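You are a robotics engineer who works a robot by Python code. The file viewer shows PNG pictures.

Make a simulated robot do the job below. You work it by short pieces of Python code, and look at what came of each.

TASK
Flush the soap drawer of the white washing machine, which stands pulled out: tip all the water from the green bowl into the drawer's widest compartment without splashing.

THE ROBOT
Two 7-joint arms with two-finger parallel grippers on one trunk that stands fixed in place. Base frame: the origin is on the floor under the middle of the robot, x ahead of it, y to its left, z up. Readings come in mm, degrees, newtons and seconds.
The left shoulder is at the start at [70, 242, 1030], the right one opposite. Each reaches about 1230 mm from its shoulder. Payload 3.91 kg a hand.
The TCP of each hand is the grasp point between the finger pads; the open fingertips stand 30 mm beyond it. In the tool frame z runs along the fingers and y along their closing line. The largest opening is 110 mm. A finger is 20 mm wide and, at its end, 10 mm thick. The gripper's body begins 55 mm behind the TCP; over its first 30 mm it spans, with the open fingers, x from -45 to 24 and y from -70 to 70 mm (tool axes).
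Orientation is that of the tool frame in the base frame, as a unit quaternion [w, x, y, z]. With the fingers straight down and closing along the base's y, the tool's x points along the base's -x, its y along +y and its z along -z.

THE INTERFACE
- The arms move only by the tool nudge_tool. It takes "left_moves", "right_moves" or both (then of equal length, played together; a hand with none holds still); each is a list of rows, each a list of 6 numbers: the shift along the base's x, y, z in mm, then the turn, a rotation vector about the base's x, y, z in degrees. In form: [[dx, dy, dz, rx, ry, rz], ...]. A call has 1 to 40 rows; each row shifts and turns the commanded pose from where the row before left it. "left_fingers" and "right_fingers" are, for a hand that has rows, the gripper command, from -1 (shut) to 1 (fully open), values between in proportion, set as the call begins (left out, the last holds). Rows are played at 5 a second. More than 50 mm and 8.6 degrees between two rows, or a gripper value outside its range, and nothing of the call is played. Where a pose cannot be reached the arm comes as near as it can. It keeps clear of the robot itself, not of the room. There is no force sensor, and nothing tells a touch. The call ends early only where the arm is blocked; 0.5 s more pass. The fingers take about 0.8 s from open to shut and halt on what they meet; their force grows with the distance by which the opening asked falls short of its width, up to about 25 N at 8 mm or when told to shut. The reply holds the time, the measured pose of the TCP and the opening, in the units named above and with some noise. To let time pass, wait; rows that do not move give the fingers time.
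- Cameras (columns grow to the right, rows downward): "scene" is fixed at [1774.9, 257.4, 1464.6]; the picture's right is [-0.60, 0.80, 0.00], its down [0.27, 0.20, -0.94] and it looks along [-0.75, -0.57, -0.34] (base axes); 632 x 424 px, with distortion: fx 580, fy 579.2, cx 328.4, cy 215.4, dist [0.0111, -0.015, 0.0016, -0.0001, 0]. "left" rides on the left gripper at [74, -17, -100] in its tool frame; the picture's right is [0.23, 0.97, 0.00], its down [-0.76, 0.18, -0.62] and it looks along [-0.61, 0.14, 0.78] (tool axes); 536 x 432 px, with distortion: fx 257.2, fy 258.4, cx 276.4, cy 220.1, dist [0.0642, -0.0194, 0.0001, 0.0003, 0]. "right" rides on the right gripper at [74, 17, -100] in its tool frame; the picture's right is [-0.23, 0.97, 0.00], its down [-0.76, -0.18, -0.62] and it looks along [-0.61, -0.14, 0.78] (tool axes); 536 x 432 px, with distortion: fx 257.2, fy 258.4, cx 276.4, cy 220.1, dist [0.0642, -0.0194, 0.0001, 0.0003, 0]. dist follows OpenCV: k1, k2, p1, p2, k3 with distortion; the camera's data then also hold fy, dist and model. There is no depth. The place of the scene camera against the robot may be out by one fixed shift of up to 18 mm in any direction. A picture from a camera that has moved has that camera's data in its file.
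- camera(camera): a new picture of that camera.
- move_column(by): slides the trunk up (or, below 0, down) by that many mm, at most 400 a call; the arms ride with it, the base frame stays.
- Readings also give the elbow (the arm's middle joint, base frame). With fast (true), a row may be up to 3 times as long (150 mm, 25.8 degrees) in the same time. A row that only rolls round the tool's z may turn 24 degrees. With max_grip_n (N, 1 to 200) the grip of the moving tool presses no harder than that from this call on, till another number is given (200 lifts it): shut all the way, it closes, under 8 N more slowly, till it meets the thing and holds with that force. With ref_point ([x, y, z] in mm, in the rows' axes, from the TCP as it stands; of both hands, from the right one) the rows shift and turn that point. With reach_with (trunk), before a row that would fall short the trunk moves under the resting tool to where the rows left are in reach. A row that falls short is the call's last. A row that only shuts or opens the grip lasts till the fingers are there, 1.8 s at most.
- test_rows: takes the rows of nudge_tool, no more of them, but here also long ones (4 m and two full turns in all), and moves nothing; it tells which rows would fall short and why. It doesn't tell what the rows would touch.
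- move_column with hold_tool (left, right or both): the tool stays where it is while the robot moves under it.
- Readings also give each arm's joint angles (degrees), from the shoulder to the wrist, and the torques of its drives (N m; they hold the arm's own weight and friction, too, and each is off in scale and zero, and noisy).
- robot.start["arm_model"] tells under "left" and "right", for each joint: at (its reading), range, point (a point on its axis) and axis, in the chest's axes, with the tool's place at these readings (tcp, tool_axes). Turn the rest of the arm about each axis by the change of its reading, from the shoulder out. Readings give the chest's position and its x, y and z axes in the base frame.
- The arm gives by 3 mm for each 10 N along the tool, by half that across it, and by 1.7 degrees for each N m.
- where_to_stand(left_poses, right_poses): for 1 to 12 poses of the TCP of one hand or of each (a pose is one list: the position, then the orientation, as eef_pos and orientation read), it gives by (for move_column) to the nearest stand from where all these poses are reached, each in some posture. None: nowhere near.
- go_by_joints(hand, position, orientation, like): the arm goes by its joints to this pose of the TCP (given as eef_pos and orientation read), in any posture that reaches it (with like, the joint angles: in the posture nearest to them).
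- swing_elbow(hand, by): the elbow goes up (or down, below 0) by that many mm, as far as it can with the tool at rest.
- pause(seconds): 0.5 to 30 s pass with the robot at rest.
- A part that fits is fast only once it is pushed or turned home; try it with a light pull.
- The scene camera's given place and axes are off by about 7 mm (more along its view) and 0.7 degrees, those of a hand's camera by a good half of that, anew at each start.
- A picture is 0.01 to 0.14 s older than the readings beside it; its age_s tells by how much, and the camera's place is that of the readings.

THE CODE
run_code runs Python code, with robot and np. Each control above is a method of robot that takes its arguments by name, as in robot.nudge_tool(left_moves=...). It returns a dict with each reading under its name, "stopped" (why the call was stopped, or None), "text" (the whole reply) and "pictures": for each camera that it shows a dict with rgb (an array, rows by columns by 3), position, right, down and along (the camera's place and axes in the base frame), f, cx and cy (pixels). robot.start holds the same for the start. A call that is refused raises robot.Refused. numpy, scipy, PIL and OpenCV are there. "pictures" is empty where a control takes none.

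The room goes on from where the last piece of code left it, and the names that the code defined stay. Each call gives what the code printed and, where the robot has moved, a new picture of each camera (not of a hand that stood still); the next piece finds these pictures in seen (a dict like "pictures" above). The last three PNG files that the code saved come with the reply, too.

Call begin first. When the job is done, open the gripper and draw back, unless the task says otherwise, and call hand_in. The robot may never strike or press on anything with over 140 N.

Request:
begin()

```text
The code runs in /workdir/runs/start0.
time_s: 0.0
left_eef_pos: [849.2, -3.3, 1147.3]
left_orientation: [0.0, 0.0, 1.0, 0.001]
left_gripper_width: 110.0
left_joint angles: [102.4, 18.9, -73.8, 76.4, -83.1, 111.9, -119.5]
left_joint torques: [55.22, 0.63, 17.27, -1.67, -0.14, 0.13, 0.13]
left_elbow: [581.2, 384.9, 1156.0]
right_eef_pos: [246.0, -769.4, 1116.4]
right_orientation: [-0.001, -0.001, 1.0, 0.001]
right_gripper_width: 109.9
right_joint angles: [117.3, 9.5, 69.6, 115.8, -120.3, -91.3, -130.5]
right_joint torques: [32.55, -7.52, -13.68, -11.03, -0.19, 0.3, 0.35]
right_elbow: [534.6, -365.4, 1284.1]
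trunk travel left (down, up): [-475.0, 465.0]
chest position: [9.7, -2.8, 1028.7]
chest axes: [[1.0, 0.0004, -0.0098], [-0.0004, 1.0, 0.0023], [0.0098, -0.0023, 0.9999]]
at 0 s; pictures: scene, right, left
```

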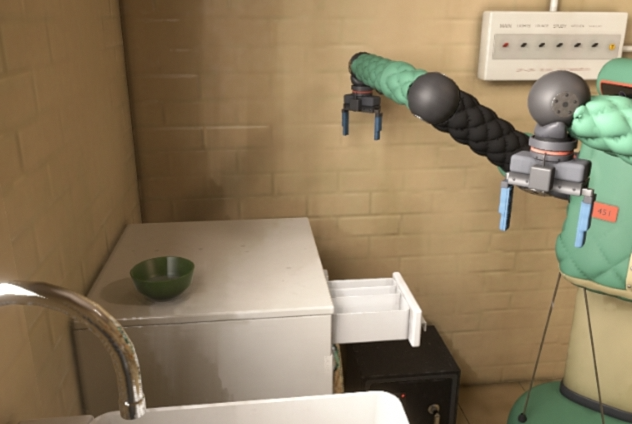

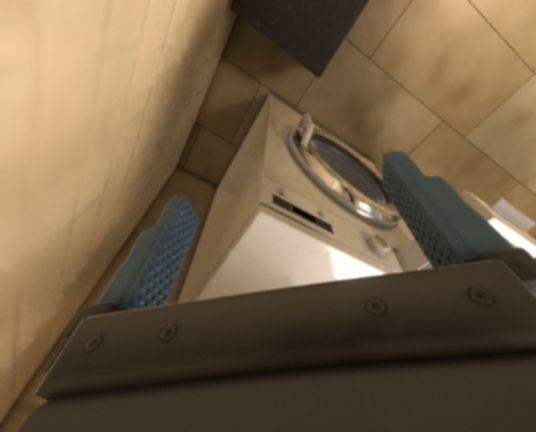

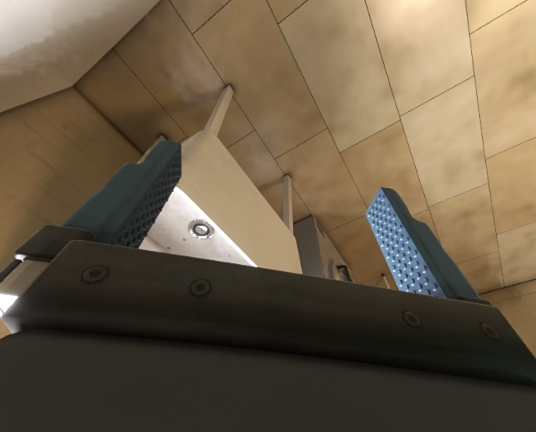

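```python
from PIL import Image
import cv2
s=robot.start
for k,v in s.items():
    if k not in('pictures','text'): print(k,v)
for k,p in s['pictures'].items():
    print(k,{a:b for a,b in p.items() if a!='rgb'})
im=Image.fromarray(s['pictures']['scene']['rgb'])
im.resize((1580,1060),Image.LANCZOS).save('a.png')
im.crop((100,220,460,380)).resize((1440,640),Image.LANCZOS).save('b.png')
```

```text
stopped None
time_s 0.0
left_eef_pos [849.2, -3.3, 1147.3]
left_orientation [0.0, 0.0, 1.0, 0.001]
left_gripper_width 110.0
left_joint angles [102.4, 18.9, -73.8, 76.4, -83.1, 111.9, -119.5]
left_joint torques [55.22, 0.63, 17.27, -1.67, -0.14, 0.13, 0.13]
left_elbow [581.2, 384.9, 1156.0]
right_eef_pos [246.0, -769.4, 1116.4]
right_orientation [-0.001, -0.001, 1.0, 0.001]
right_gripper_width 109.9
right_joint angles [117.3, 9.5, 69.6, 115.8, -120.3, -91.3, -130.5]
right_joint torques [32.55, -7.52, -13.68, -11.03, -0.19, 0.3, 0.35]
right_elbow [534.6, -365.4, 1284.1]
trunk travel left (down, up) [-475.0, 465.0]
chest position [9.7, -2.8, 1028.7]
chest axes [[1.0, 0.0004, -0.0098], [-0.0004, 1.0, 0.0023], [0.0098, -0.0023, 0.9999]]
arm_model {'left': {'at': [102.43, 18.88, -73.8, 76.38, -83.13, 111.89, -119.52], 'range': [[-66.0, 170.0], [-23.0, 147.0], [-147.0, 147.0], [2.0, 144.0], [-164.0, 164.0], [-115.0, 115.0], [-172.0, 172.0]], 'point': [[59.9, 158.3, 1.0], [60.0, 244.9, 0.8], [209.5, 297.5, 35.1], [567.5, 386.4, 128.1], [670.6, 277.3, 194.1], [823.5, 3.7, 324.5], [824.5, 3.5, 269.5]], 'axis': [[0.0, -1.0, 0.0023], [-0.2247, 0.0023, 0.9744], [-0.922, -0.3241, -0.2119], [0.3038, -0.2661, -0.9148], [-0.4504, 0.806, -0.384], [0.8699, 0.4931, 0.0147], [-0.0188, 0.0033, 0.9998]], 'slides': [False, False, False, False, False, False, False], 'tcp': [827.1, 3.1, 134.5], 'tool_axes':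 [[-0.9998, -0.0004, -0.0188], [-0.0004, 1.0, -0.0033], [0.0188, -0.0033, -0.9998]]}, 'right': {'at': [117.32, 9.49, 69.64, 115.79, -120.31, -91.25, -130.47], 'range': [[-66.0, 170.0], [-23.0, 147.0], [-147.0, 147.0], [2.0, 144.0], [-164.0, 164.0], [-115.0, 115.0], [-172.0, 172.0]], 'point': [[59.9, -153.5, 1.7], [59.9, -240.1, 1.9], [201.4, -266.7, 76.8], [520.3, -363.0, 260.3], [441.0, -504.9, 281.7], [220.7, -763.2, 286.1], [221.7, -763.4, 231.1]], 'axis': [[0.0, -1.0, 0.0023], [0.4676, -0.0021, -0.8839], [0.8718, -0.1638, 0.4616], [0.3877, -0.3452, -0.8547], [-0.6488, -0.7608, 0.0129], [-0.7609, 0.6486, -0.0166], [0.0184, -0.004, -0.9998]], 'slides': [False, False, False, False, False, False, False], 'tcp': [224.2, -763.9, 96.1], 'tool_axes': [[-0.9998, -0.0005, -0.0184], [-0.0004, 1.0, -0.004], [0.0184, -0.004, -0.9998]]}}
scene {'position': array([1774.9,  257.4, 1464.6]), 'right': array([-0.6033,  0.7975,  0.    ]), 'down': array([ 0.2674,  0.2023, -0.9421]), 'along': array([-0.7513, -0.5684, -0.3353]), 'f': 580.0, 'cx': 328.4, 'cy': 215.4, 'fy': 579.2, 'dist': array([ 0.0111, -0.015 ,  0.0016, -0.0001,  0.    ]), 'model': 'radial', 'age_s': 0.019}
right {'position': array([ 172.8, -752.7, 1218.2]), 'right': array([ 2.262e-01,  9.740e-01, -5.000e-04]), 'down': array([ 0.7623, -0.1766,  0.6227]), 'along': array([ 0.6065, -0.1412, -0.7825]), 'f': 257.2, 'cx': 276.4, 'cy': 220.1, 'fy': 258.4, 'dist': array([ 0.0642, -0.0194,  0.0001,  0.0003,  0.    ]), 'model': 'radial', 'age_s': 0.039}
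left {'position': array([ 776.6,  -20.1, 1246.7]), 'right': array([-2.289e-01,  9.735e-01, -7.000e-04]), 'down': array([0.7614, 0.1794, 0.623 ]), 'along': array([ 0.6065,  0.1421, -0.7823]), 'f': 257.2, 'cx': 276.4, 'cy': 220.1, 'fy': 258.4, 'dist': array([ 0.0642, -0.0194,  0.0001,  0.0003,  0.    ]), 'model': 'radial', 'age_s': 0.02}
at 0 s; pictures: a.png, b.png
```

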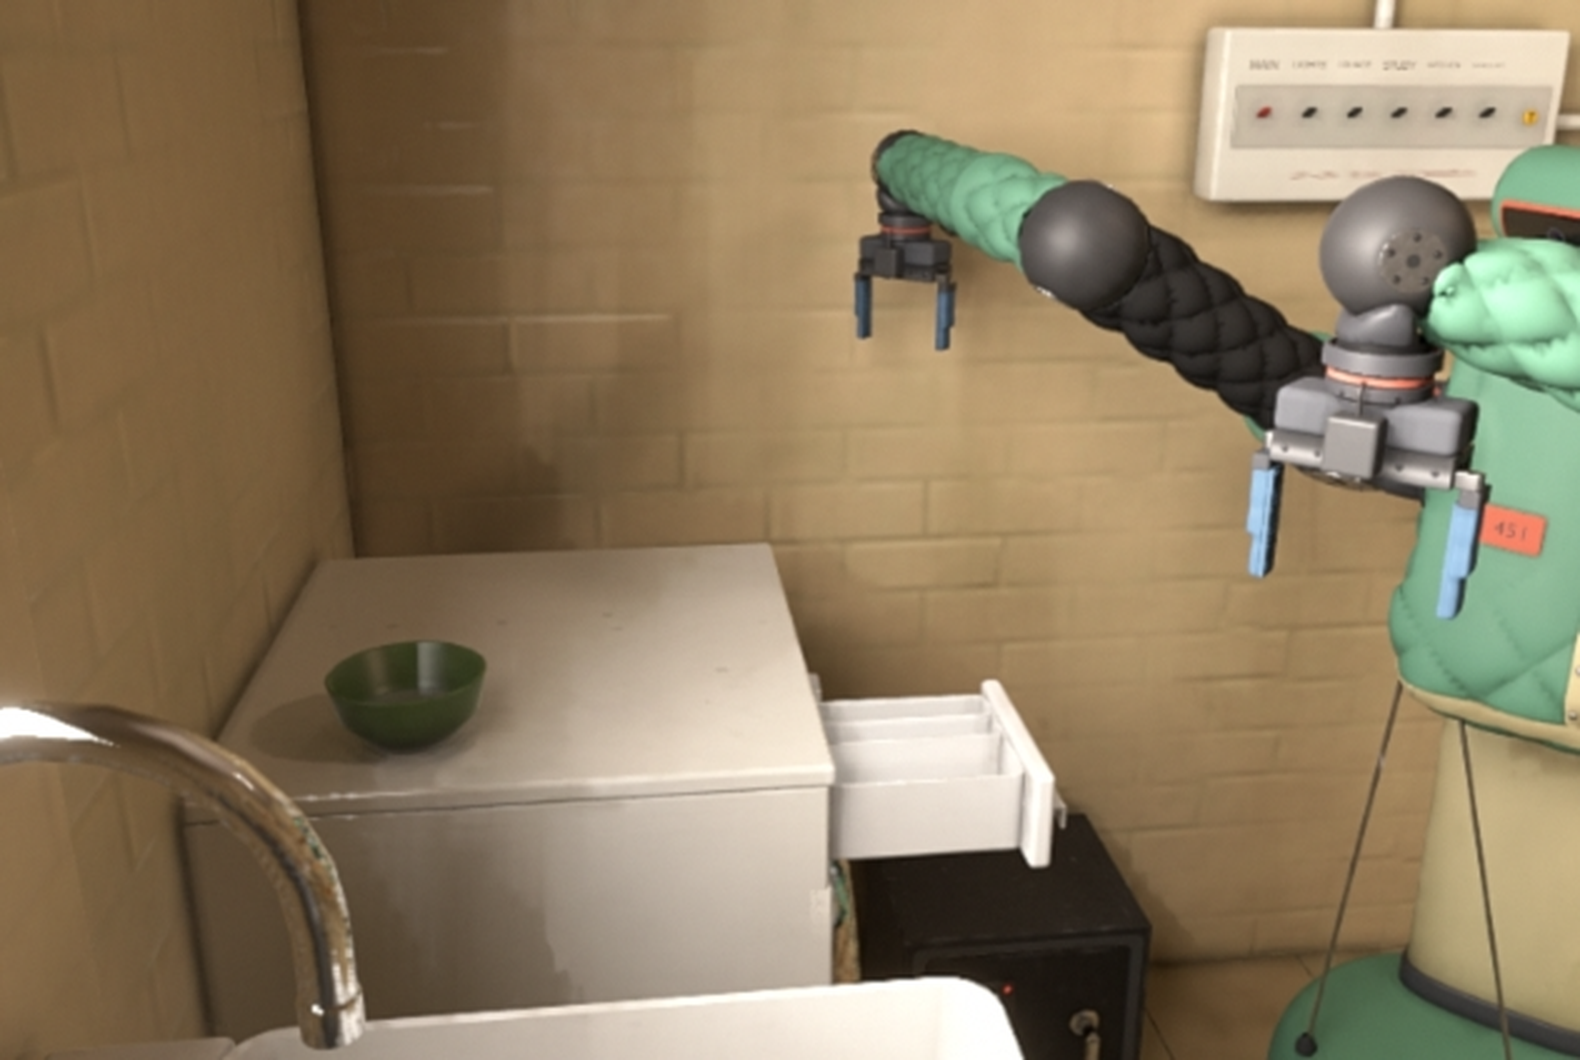

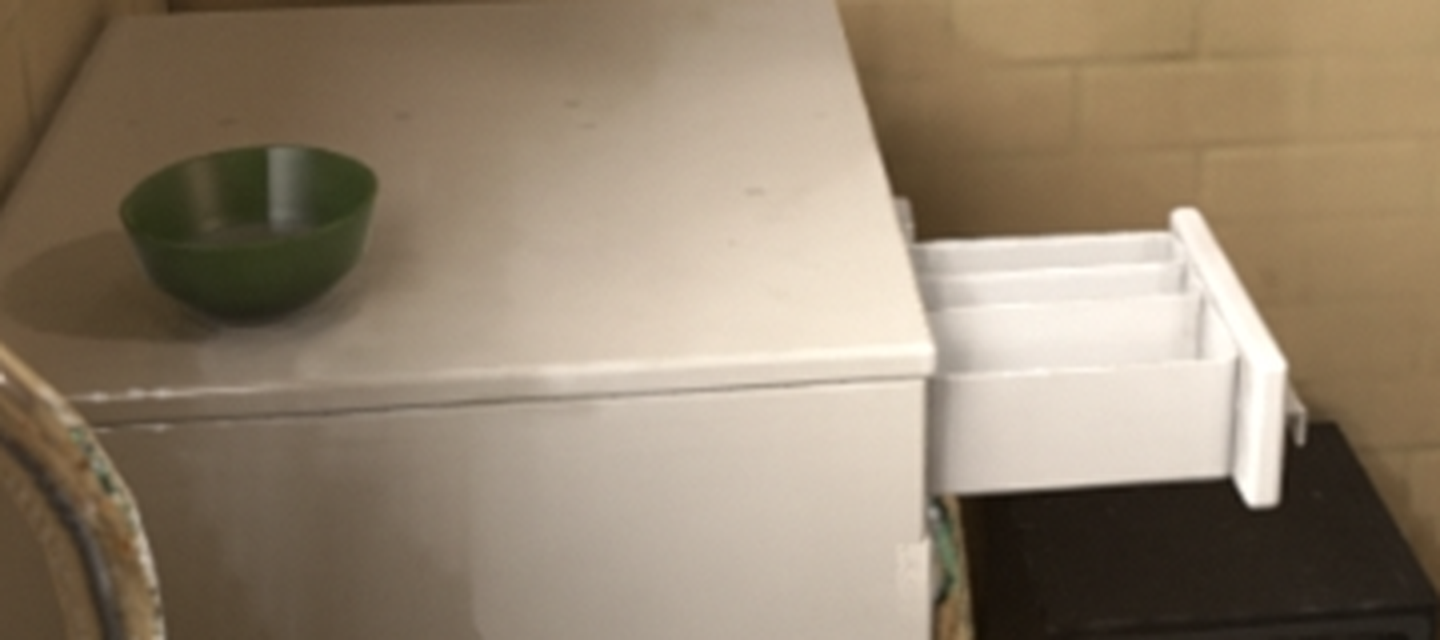

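```python
from scipy.spatial.transform import Rotation as Rot
def K(p): return np.array([[p['f'],0,p['cx']],[0,p.get('fy',p['f']),p['cy']],[0,0,1.]])
def Rc(p): return np.array([p['right'],p['down'],p['along']],float)
def ray(p,u,v):
    x=cv2.undistortPoints(np.array([[[u,v]]],float),K(p),np.array(p['dist'],float))[0,0]
    d=Rc(p).T@np.array([x[0],x[1],1.]); return np.array(p['position'],float),d/np.linalg.norm(d)
def onz(p,u,v,z):
    o,d=ray(p,u,v); return o+d*(z-o[2])/d[2]
def proj(p,X):
    X=np.atleast_2d(np.array(X,float)); c=(X-p['position'])@Rc(p).T
    return cv2.projectPoints(c,np.zeros(3),np.zeros(3),K(p),np.array(p['dist'],float))[0][:,0]
def tri(obs):
    A=np.zeros((3,3));b=np.zeros(3);rs=[]
    for p,u,v in obs:
        o,d=ray(p,u,v);M=np.eye(3)-np.outer(d,d);A+=M;b+=M@o;rs.append((o,M))
    X=np.linalg.solve(A,b);return X,[round(float(np.linalg.norm(M@(X-o))),1) for o,M in rs]
np.set_printoptions(precision=1,suppress=True)
S0=s['pictures']['scene'];R0=s['pictures']['right']
print(tri([(S0,308,217.5),(R0,261,207)]))
for z in (850,900):
  for n,(u,v) in dict(fl=(333,308),fr=(308,217.5),br=(128,224),bl=(74,323),bowl=(162,294)).items(): print(z,n,onz(S0,u,v,z))
Image.fromarray(R0['rgb']).resize((1340,1080),Image.LANCZOS).save('a.png')
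```

```text
(array([ 430.3, -841.2,  840. ]), [0.0, 0.0])
850 fl [ 872.3 -412.9  850. ]
850 fr [ 451.9 -823.5  850. ]
850 br [  825.6 -1222.6   850. ]
850 bl [1246.8 -803.9  850. ]
850 bowl [1054.8 -764.4  850. ]
900 fl [ 945.7 -358.3  900. ]
900 fr [ 559.5 -735.6  900. ]
900 br [  902.8 -1102.2   900. ]
900 bl [1289.7 -717.6  900. ]
900 bowl [1113.4 -681.3  900. ]
at 0 s; pictures: a.png
```

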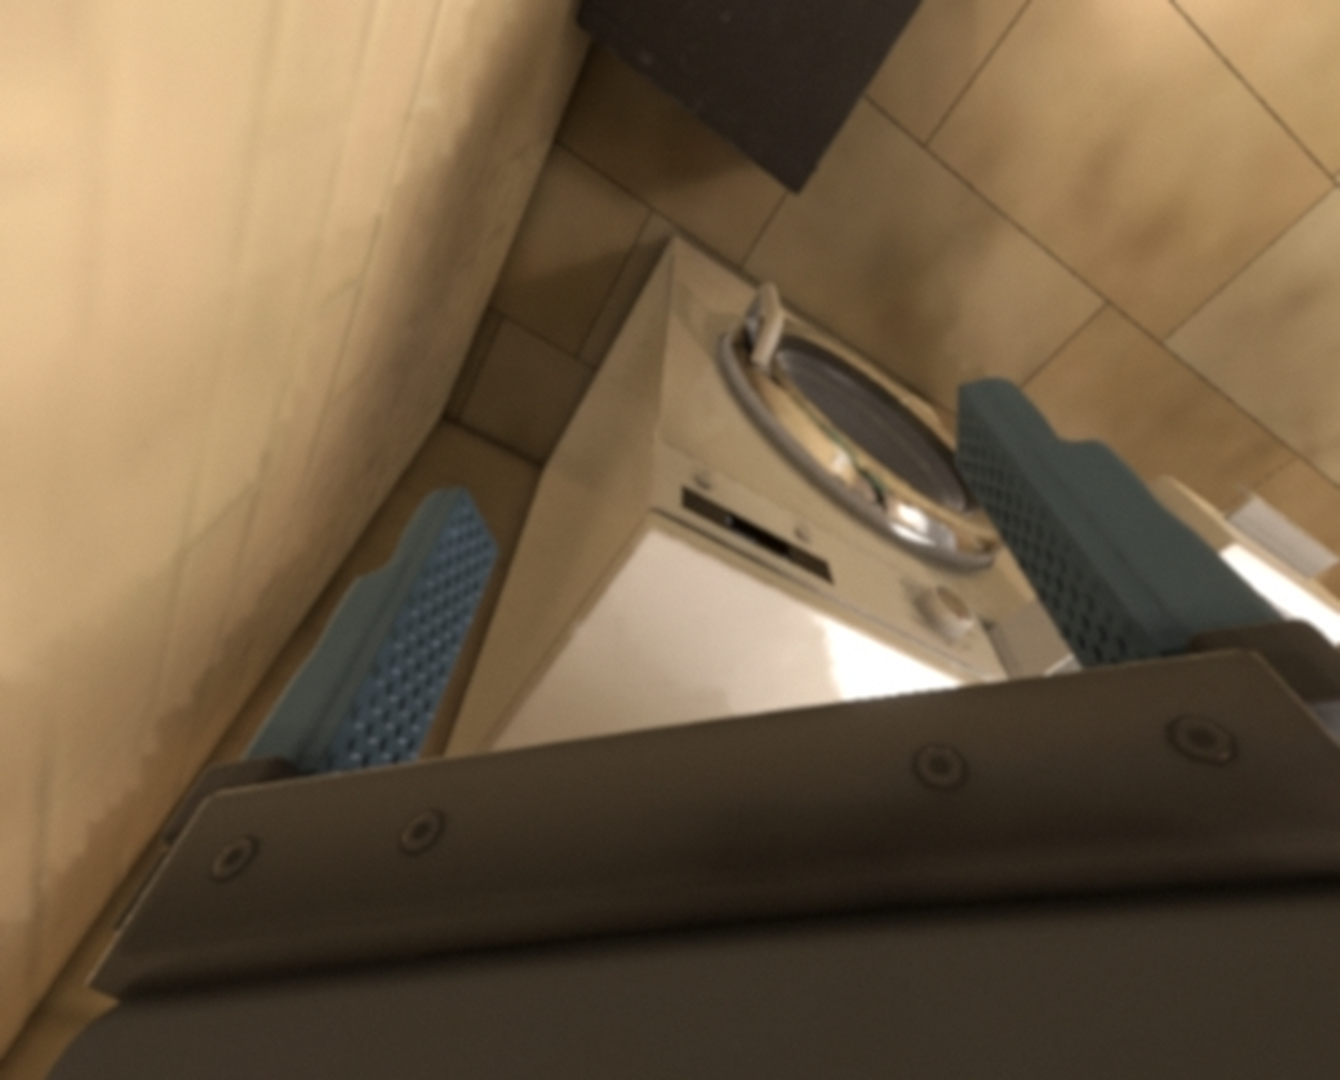

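```python
st=dict(s)
def q2R(q): return Rot.from_quat([q[1],q[2],q[3],q[0]])
def R2q(R):
    q=R.as_quat(); return [float(q[3]),float(q[0]),float(q[1]),float(q[2])]
def pose(h): return np.array(st[h+'_eef_pos'],float),q2R(st[h+'_orientation'])
def upd(r,show=True):
    for k,v in r.items():
        if k not in('pictures',): st[k]=v
    if show:
        print('t',r.get('time_s'),'stopped',r.get('stopped'))
    return r
def rep(h):
    print(h,st[h+'_eef_pos'],st[h+'_orientation'],'w',st[h+'_gripper_width'],'\n  q',st[h+'_joint angles'],'tq',st[h+'_joint torques'],'elb',st[h+'_elbow'],'chest',st['chest position'])
DOWN=q2R([0,0,1,0])
def Rz(a): return Rot.from_rotvec([0,0,np.radians(a)])
def RA(ax,a): ax=np.array(ax,float); return Rot.from_rotvec(ax/np.linalg.norm(ax)*np.radians(a))
def rows_to(p0,R0,p1,R1,step=30,astep=6,ease=False):
    dp=np.array(p1,float)-p0; rv=np.degrees((R1*R0.inv()).as_rotvec())
    n=int(max(1,np.ceil(max(np.linalg.norm(dp)/step,np.linalg.norm(rv)/astep)*(1.6 if ease else 1))))
    t=np.linspace(0,1,n+1)
    if ease: t=(1-np.cos(np.pi*t))/2
    return [[float(x) for x in np.r_[dp*d,rv*d]] for d in np.diff(t)]
def play(h,rows,fingers=None,**kw):
    for i in range(0,len(rows),40):
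        a={h+'_moves':rows[i:i+40]}
        if fingers is not None: a[h+'_fingers']=fingers
        r=upd(robot.nudge_tool(**a,**kw))
        if r['stopped']: print(r['text']);break
    rep(h); return r
def goto(h,p,R,step=30,astep=6,fingers=None,ease=False,**kw):
    p0,R0_=pose(h); return play(h,rows_to(p0,R0_,p,R,step,astep,ease),fingers,**kw)
def test(h,p,R):
    p0,R0_=pose(h); rows=rows_to(p0,R0_,p,R,45,8)
    print(robot.test_rows(**{h+'_moves':rows})['text'])
def snap(c): return robot.camera(camera=c)['pictures'][c]
def save(p,name,box=None,sc=2.5):
    im=Image.fromarray(p['rgb'])
    if box: im=im.crop(box)
    im.resize((int(im.width*sc),int(im.height*sc)),Image.BICUBIC).save(name)
test('right',[640,-430,1080],Rz(-45)*DOWN)
```

```text
right hand would fall short: row 10, 11, 12 (row 10: joint 2, 6 at its end (1 is at the shoulder); short by 28.0 mm and 2.0 degrees; another posture of the arm reaches the last pose; with reach_with the robot looks for a place from which the rows are in reach)
at 0 s; pictures: scene
```

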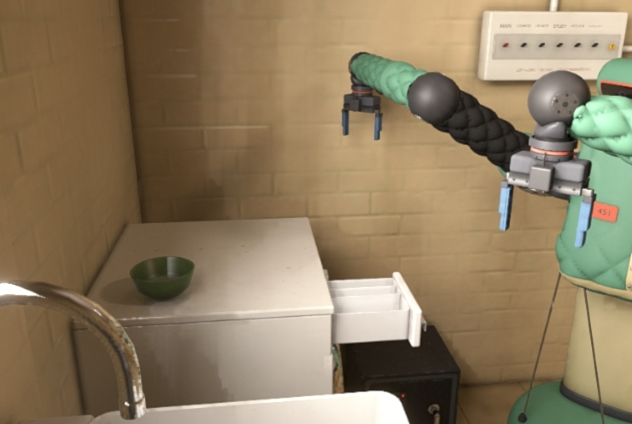

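```python
from scipy.optimize import least_squares
AM=s['arm_model']
def chest(dz=0):
    return np.array(st['chest position'],float)+[0,0,dz],np.array(st['chest axes'],float).T
def fk(h,q,dz=0,full=False):
    m=AM[h];R=np.eye(3);t=np.zeros(3);pts=[]
    for i in range(7):
        a=np.array(m['axis'][i]);a=a/np.linalg.norm(a);p=np.array(m['point'][i])
        pts.append(R@p+t)
        th=np.radians(q[i]-m['at'][i]);Kx=np.array([[0,-a[2],a[1]],[a[2],0,-a[0]],[-a[1],a[0],0]])
        Ri=np.eye(3)+np.sin(th)*Kx+(1-np.cos(th))*Kx@Kx
        t=R@(p-Ri@p)+t;R=R@Ri
    c,C=chest(dz)
    P=C@(R@np.array(m['tcp'])+t)+c;M=C@R@np.array(m['tool_axes']).T
    if full: return P,M,np.array([C@x+c for x in pts])
    return P,M
def ik(h,p,R,q0,dz=0,wm=0.02,marg=3):
    rg=np.array(AM[h]['range']);lo=rg[:,0]+marg;hi=rg[:,1]-marg;Rm=R.as_matrix();q0=np.clip(q0,lo+.01,hi-.01)
    def f(q):
        P,M=fk(h,q,dz);return np.r_[P-p,200*Rot.from_matrix(M@Rm.T).as_rotvec(),wm*(q-q0)]
    r=least_squares(f,q0,bounds=(lo,hi),max_nfev=60);return r.x,np.linalg.norm(r.fun[:6])
for h in('left','right'):
    P,M,pts=fk(h,st[h+'_joint angles'],full=True);print(P,pts)
rng=np.random.default_rng(0)
rg=np.array(AM['right']['range'])
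for i in range(14):
    q,e=ik('right',np.array([640,-430,1080]),Rz(-45)*DOWN,rng.uniform(rg[:,0],rg[:,1]))
    if e<2: print(q,fk('right',q,full=True)[2][3])
```

```text
[ 838.     0.5 1154.7] [[  69.5  155.5 1029.5]
 [  69.6  242.1 1029.5]
 [ 219.4  294.8 1062.3]
 [ 578.3  383.7 1151.8]
 [ 682.1  274.5 1216.5]
 [ 836.5    0.7 1344.7]
 [ 836.9    0.6 1289.7]]
[ 235.  -766.7 1121. ] [[  69.7 -156.3 1029.5]
 [  69.7 -242.9 1029.5]
 [ 212.  -269.6 1102.9]
 [ 532.8 -366.3 1282.9]
 [ 453.6 -508.2 1304.8]
 [ 233.3 -766.5 1311. ]
 [ 233.8 -766.5 1256. ]]
[ 155.2   60.  -144.   111.7  117.9  -86.9   81.4] [ 218.6 -700.2 1279.6]
[ 151.4  -20.   138.4  111.7 -142.5  -63.1   -7.3] [ 341.7  -80.9 1469.5]
[ 151.4  -20.   138.4  111.7 -142.5  -63.1   -7.3] [ 341.7  -80.9 1469.5]
[-40.3 113.4  57.1 111.6 -68.2  96.3 -94.3] [ 242.6 -726.8 1202. ]
[ 98.9  68.9 -73.1 111.6 -77.  112.  -89.2] [ 293.5 -734.5 1075.3]
[-12.8 136.8  12.4 111.7 132.2 -70.7  70. ] [ 193.6 -607.3 1411.2]
[110.   69.6 -86.5 111.6 -74.8 107.8 -90.3] [ 279.  -736.7 1108. ]
[  98.8   68.9  -73.   111.7  103.  -112.    90.8] [ 293.6 -734.5 1075.2]
at 0 s; pictures: none, as the robot has not moved
```

```python
for uv in [(238,18),(223,57),(198,125),(177,167),(217,186),(270,95)]: print(uv,onz(R0,*uv,0))
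test('right',[700,-700,1120],Rz(-30)*DOWN)
test('right',[780,-620,1120],Rz(-30)*DOWN)
```

```text
(238, 18) [ 168.4 -896.8    0. ]
(223, 57) [ 267.2 -992.9    0. ]
(198, 125) [  488.6 -1199.8     0. ]
(177, 167) [  662.1 -1392.9     0. ]
(217, 186) [  813.2 -1234.8     0. ]
(270, 95) [ 439.9 -843.9    0. ]
every row is in reach
every row is in reach
at 0 s; pictures: scene
```

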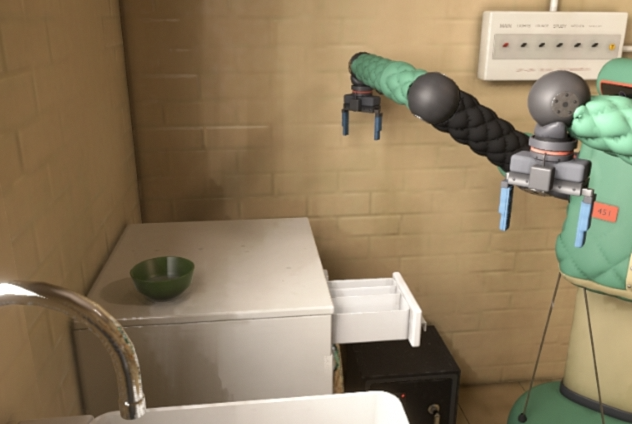

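```python
r=goto('right',[780,-620,1120],Rz(-30)*DOWN,step=40)
```

```text
t 4.1 stopped None
right [775.7, -617.1, 1121.0] [0.0, 0.26, 0.966, -0.001] w 109.9 
  q [107.1, -11.9, 81.9, 81.4, -104.7, -103.3, -42.2] tq [53.51, 0.3, -16.09, -6.33, -0.26, 0.18, 0.32] elb [580.5, -167.5, 1194.6] chest [11.6, -0.7, 1030.9]
at 4 s; pictures: scene, right
```

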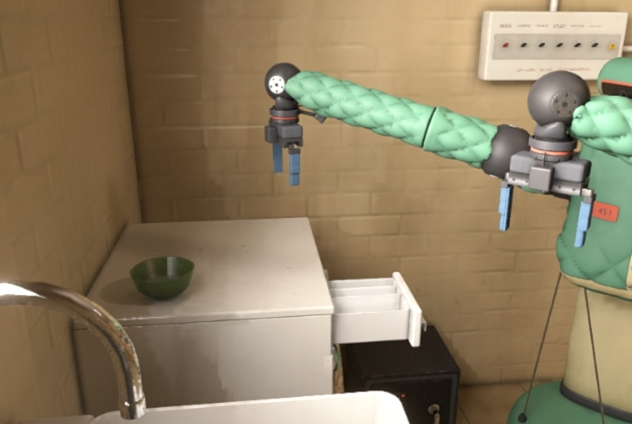

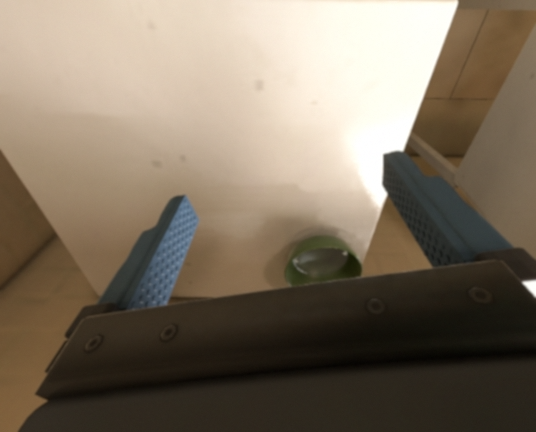

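```python
V=[seen['right']]
r=upd(robot.pause(seconds=0.5));rep('right')
def Rtool(yaw,lean): # lean>0: fingers lean forward
    return Rz(yaw)*RA([0,1,0],-lean)*DOWN
print(Rtool(-30,25).apply([0,0,1]))
test('right',[930,-720,1040],Rtool(-30,25))
```

```text
t 4.6 stopped None
right [775.8, -617.1, 1120.9] [0.0, 0.26, 0.966, -0.001] w 109.9 
  q [107.1, -11.9, 81.9, 81.4, -104.7, -103.3, -42.3] tq [53.18, -0.09, -15.98, -6.1, -0.18, 0.19, 0.3] elb [580.5, -167.5, 1194.6] chest [11.7, -0.7, 1030.9]
[ 0.4 -0.2 -0.9]
every row is in reach
at 5 s; pictures: scene
```

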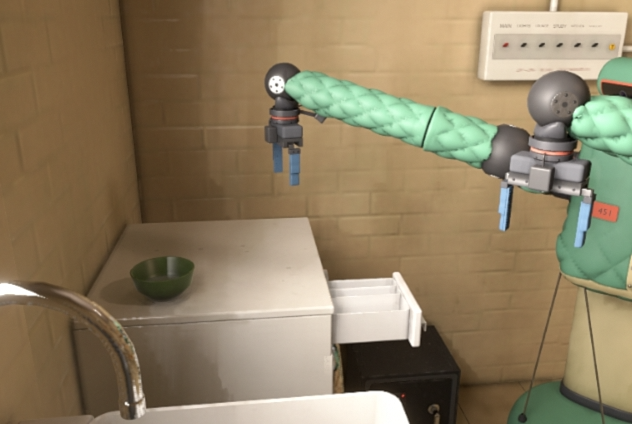

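```python
r=goto('right',[930,-720,1040],Rtool(-30,25),step=40)
V.append(snap('right'));save(V[-1],'a.png')
```

```text
t 6.3 stopped None
right [929.7, -721.1, 1040.1] [0.208, 0.253, 0.943, -0.056] w 109.9 
  q [101.8, -3.0, 86.2, 66.4, -84.5, -77.7, -35.0] tq [57.02, 0.16, -15.38, -4.93, 0.03, 0.59, 0.25] elb [600.6, -251.6, 1144.3] chest [13.1, -3.1, 1029.5]
at 6 s; pictures: scene, right, a.png
```

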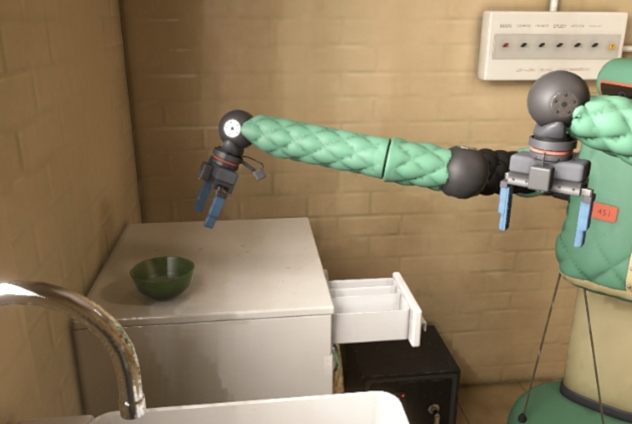

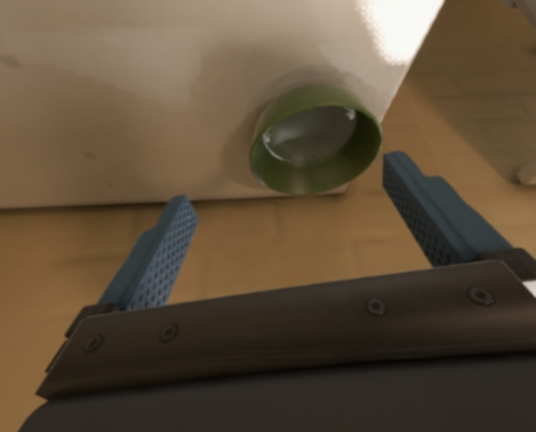

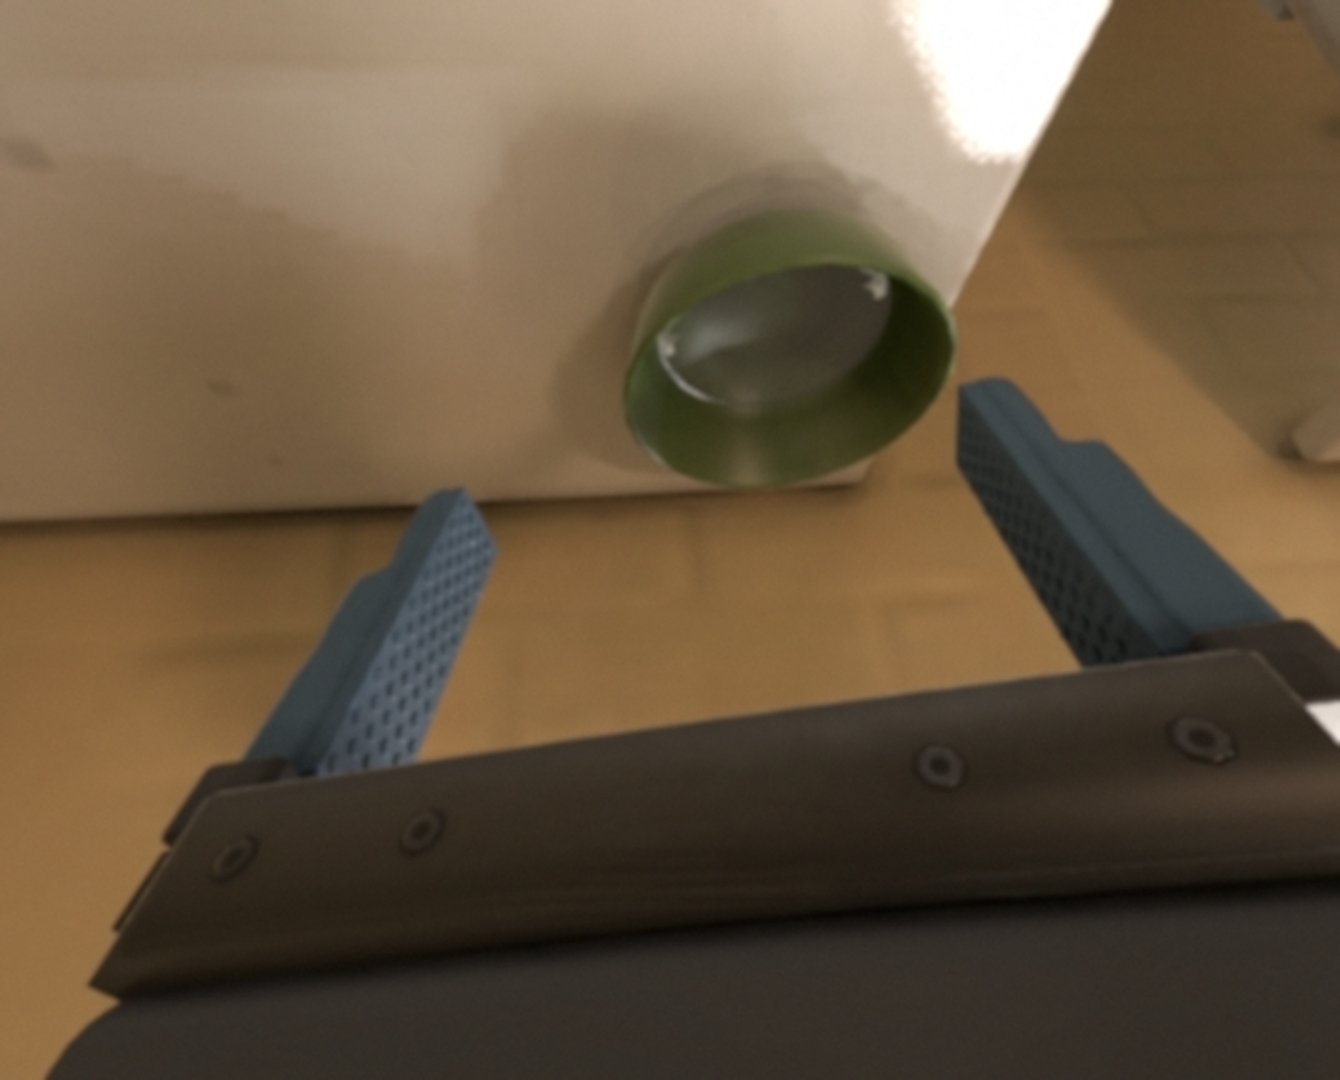

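```python
r=goto('right',[1010,-760,1020],Rtool(-30,25),step=40)
V.append(snap('right'));save(V[-1],'a.png',(150,0,450,230),4)
r=goto('right',[900,-760,950],Rtool(-15,50),step=40)
V.append(snap('right'));save(V[-1],'b.png',(150,30,450,260),4)
```

```text
t 8.1 stopped None
right [1013.2, -759.7, 1019.5] [0.21, 0.252, 0.943, -0.056] w 109.9 
  q [100.1, 8.2, 86.4, 42.4, -85.6, -74.8, -21.8] tq [57.44, -0.73, -10.13, -3.39, 0.01, 0.79, 0.25] elb [589.2, -358.0, 1124.7] chest [13.1, -3.4, 1029.2]
t 9.6 stopped None
right [897.7, -761.7, 950.3] [0.419, 0.117, 0.899, -0.057] w 109.9 
  q [99.9, -3.9, 96.8, 82.9, -51.8, -66.1, -76.0] tq [53.86, 0.14, -16.86, -4.79, 0.66, 0.3, 0.32] elb [603.5, -243.0, 1118.4] chest [12.6, -3.0, 1029.0]
at 10 s; pictures: scene, right, a.png, b.png
```

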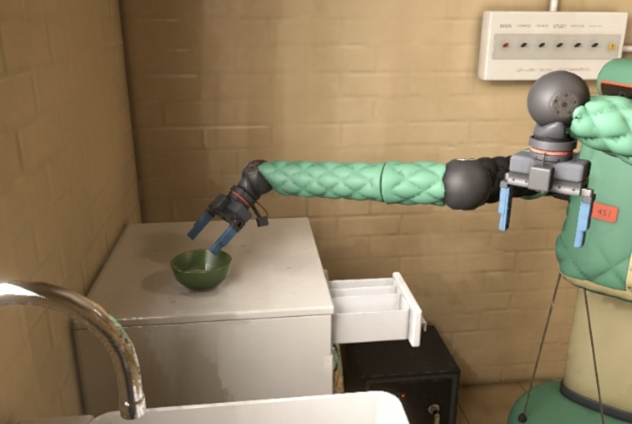

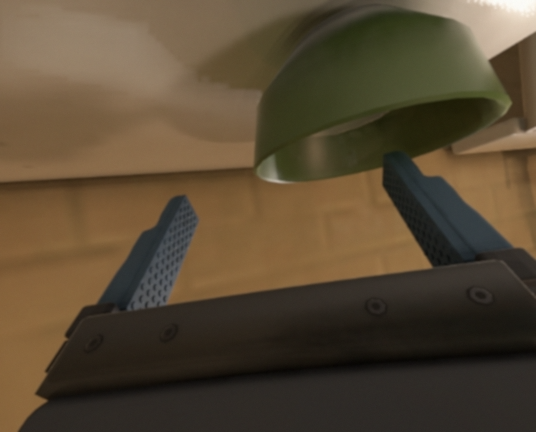

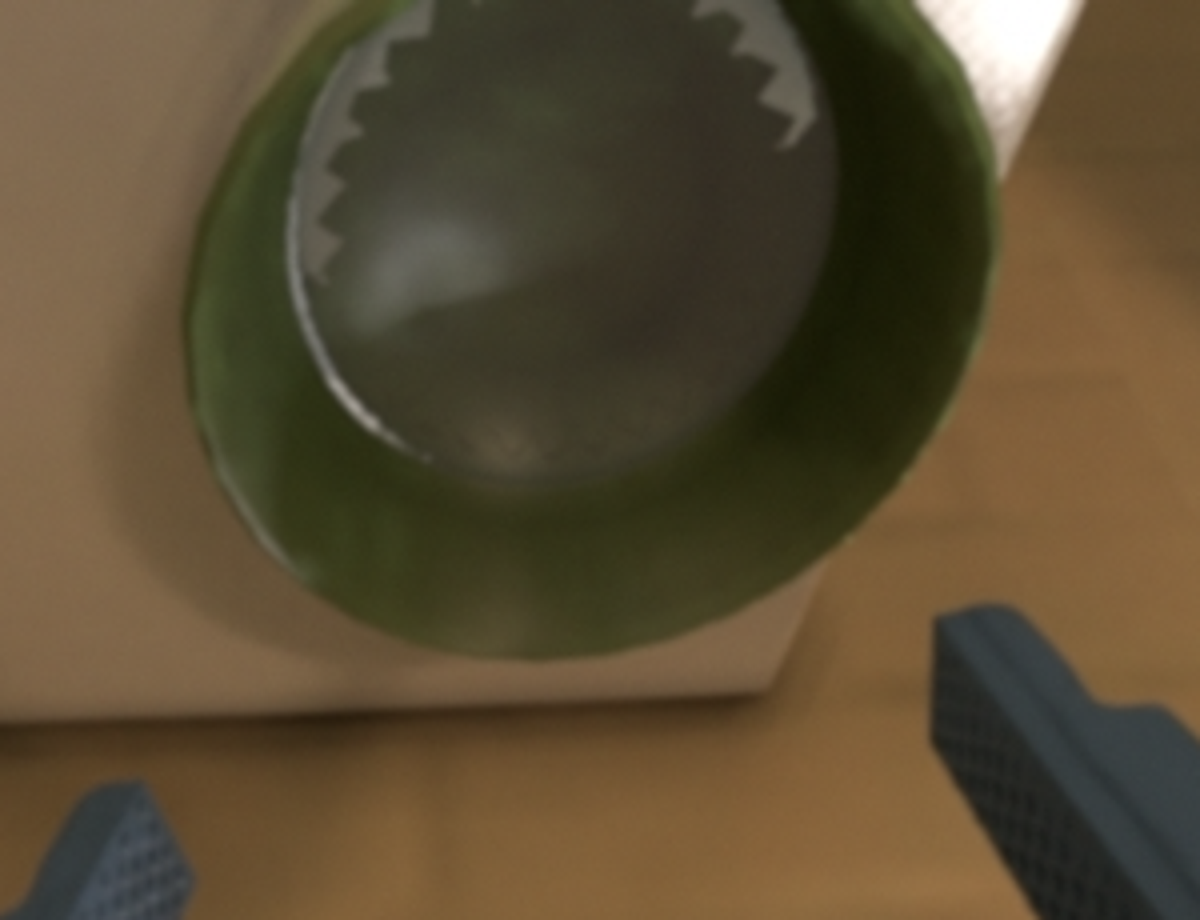

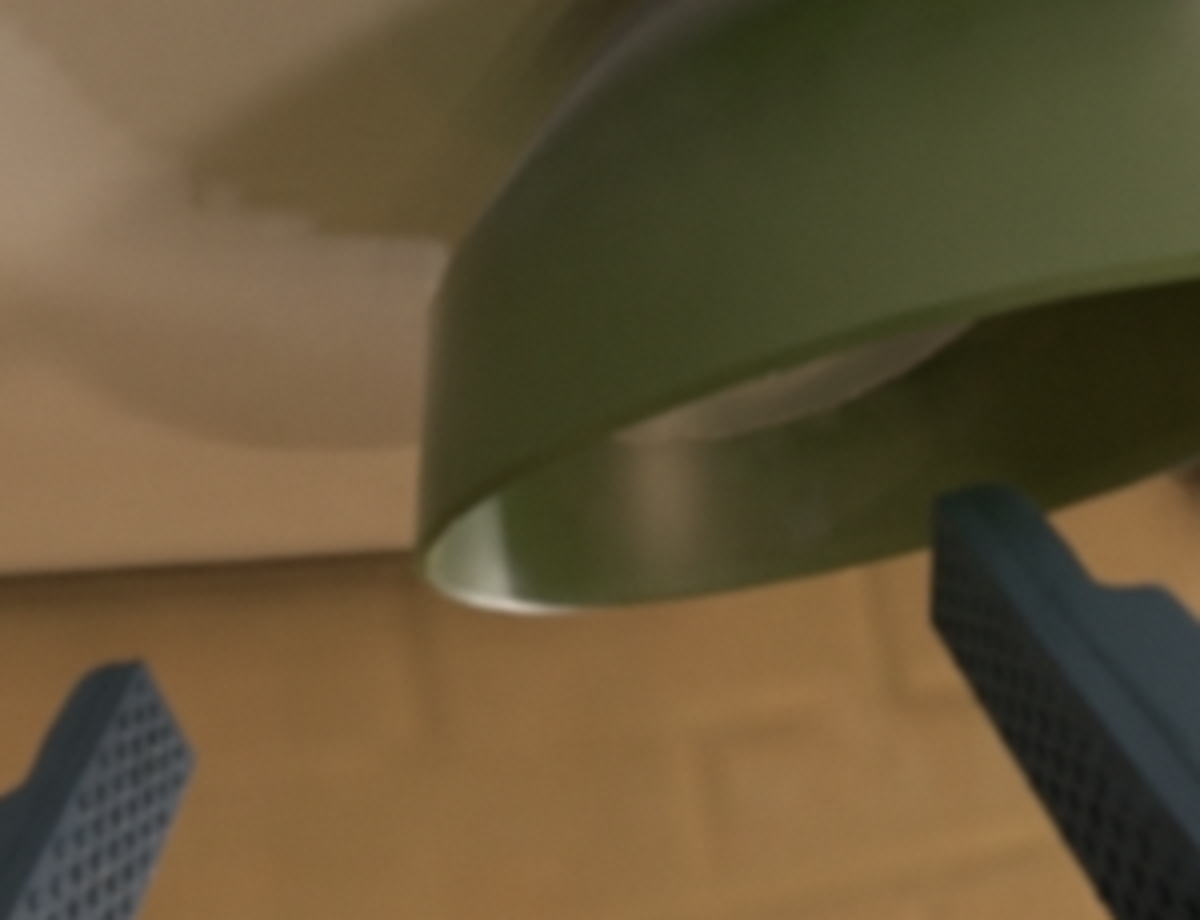

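```python
S1=seen['scene']
p,R=pose('right')
r=goto('right',p+[0,0,70],R,step=10,ease=True)
V.append(snap('right'));save(V[-1],'a.png',(100,0,536,230),3)
S2=snap('scene');save(S2,'b.png',(70,200,340,340),5)
```

```text
t 15.8 stopped None
right [898.5, -759.9, 1022.4] [0.42, 0.12, 0.898, -0.057] w 109.9 
  q [103.6, -3.9, 94.2, 81.6, -56.5, -67.9, -72.2] tq [53.12, -1.78, -15.79, -6.41, 0.45, 0.52, 0.35] elb [596.7, -240.8, 1155.4] chest [12.6, -0.8, 1029.1]
at 16 s; pictures: scene, right, a.png, b.png
```

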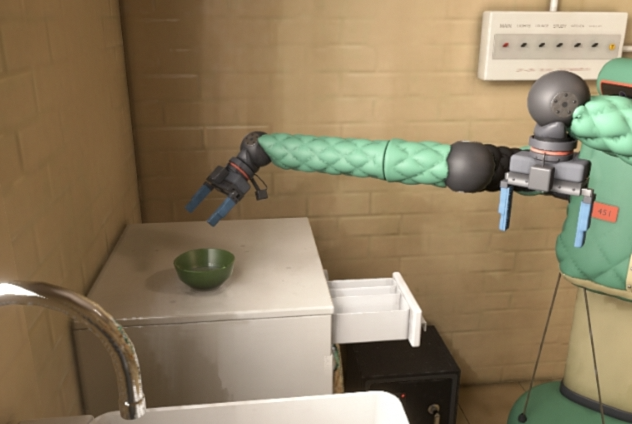

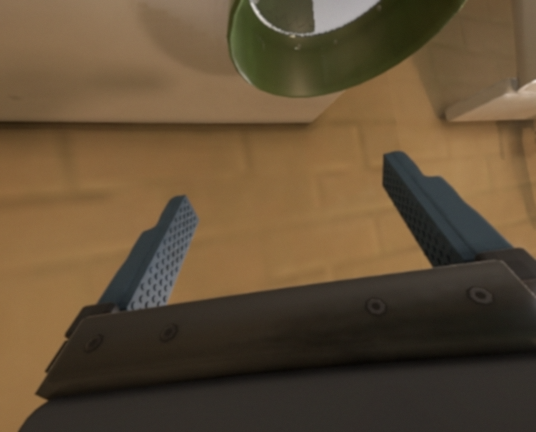

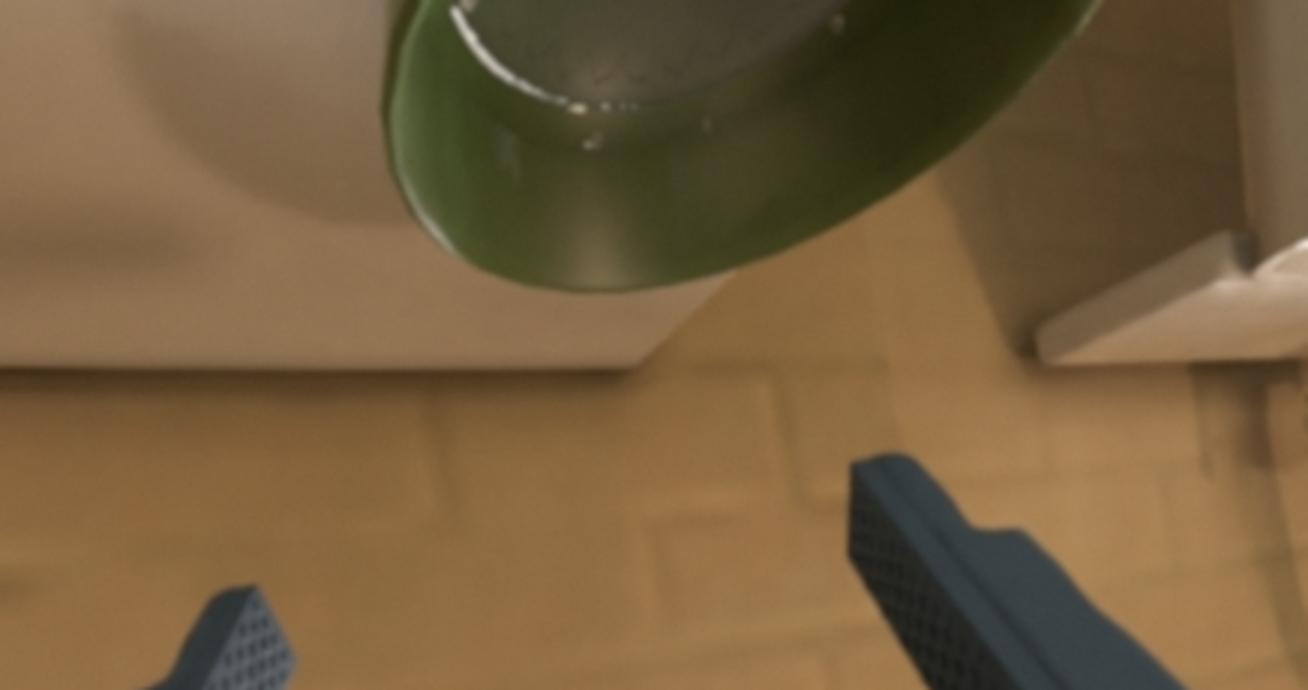

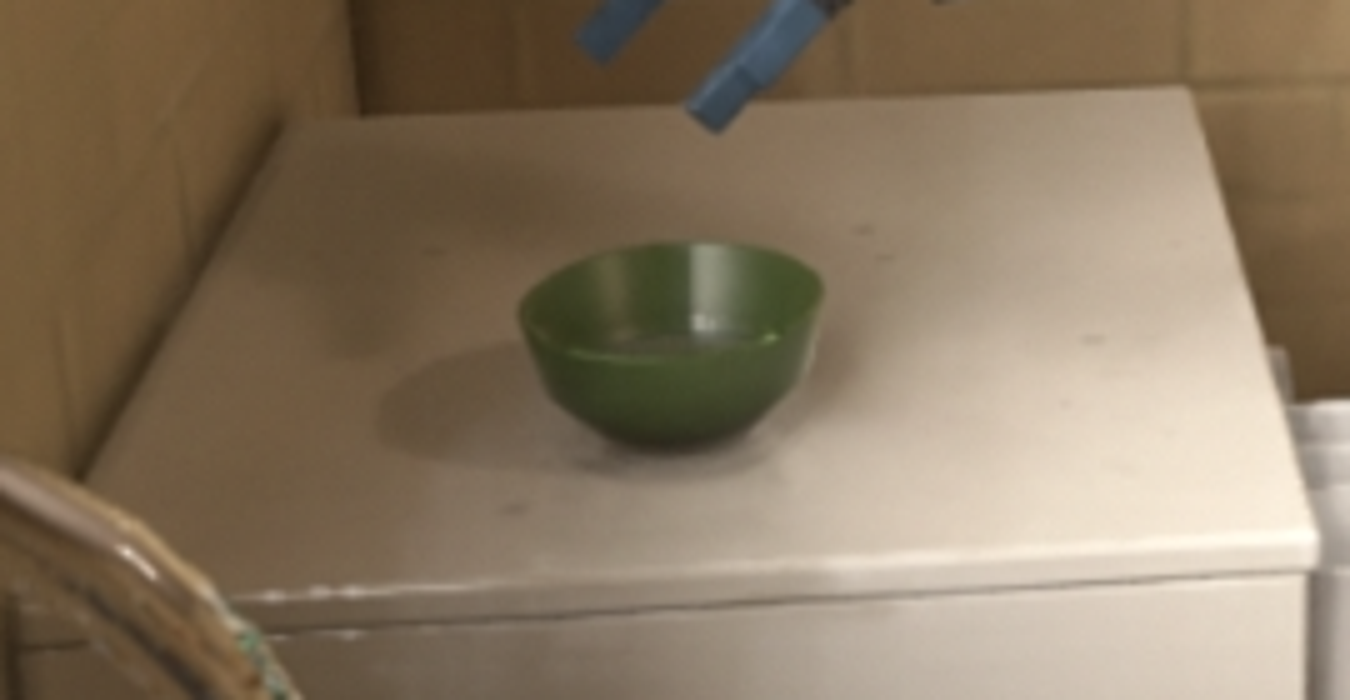

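```python
r=goto('right',[900,-700,1100],Rtool(-20,15),step=30)
V.append(snap('right'));save(V[-1],'a.png',(120,0,536,280),3)
r=goto('right',[830,-650,1040],Rtool(-20,20),step=30)
V.append(snap('right'));save(V[-1],'b.png',(120,0,536,280),3)
```

```text
t 17.3 stopped None
right [902.2, -703.2, 1098.7] [0.128, 0.17, 0.977, -0.021] w 109.9 
  q [106.0, -1.5, 84.8, 62.8, -91.1, -90.8, -42.3] tq [56.74, -0.94, -13.86, -5.58, 0.13, 0.37, 0.36] elb [593.5, -264.4, 1184.8] chest [12.8, -0.9, 1029.6]
t 18.7 stopped None
right [831.2, -647.9, 1044.0] [0.17, 0.174, 0.97, -0.029] w 109.9 
  q [104.5, -12.8, 87.2, 86.0, -87.1, -84.9, -53.8] tq [52.35, 1.22, -17.07, -6.17, 0.05, 0.25, 0.48] elb [589.0, -156.9, 1163.4] chest [11.2, -1.5, 1026.4]
at 19 s; pictures: scene, right, a.png, b.png
```

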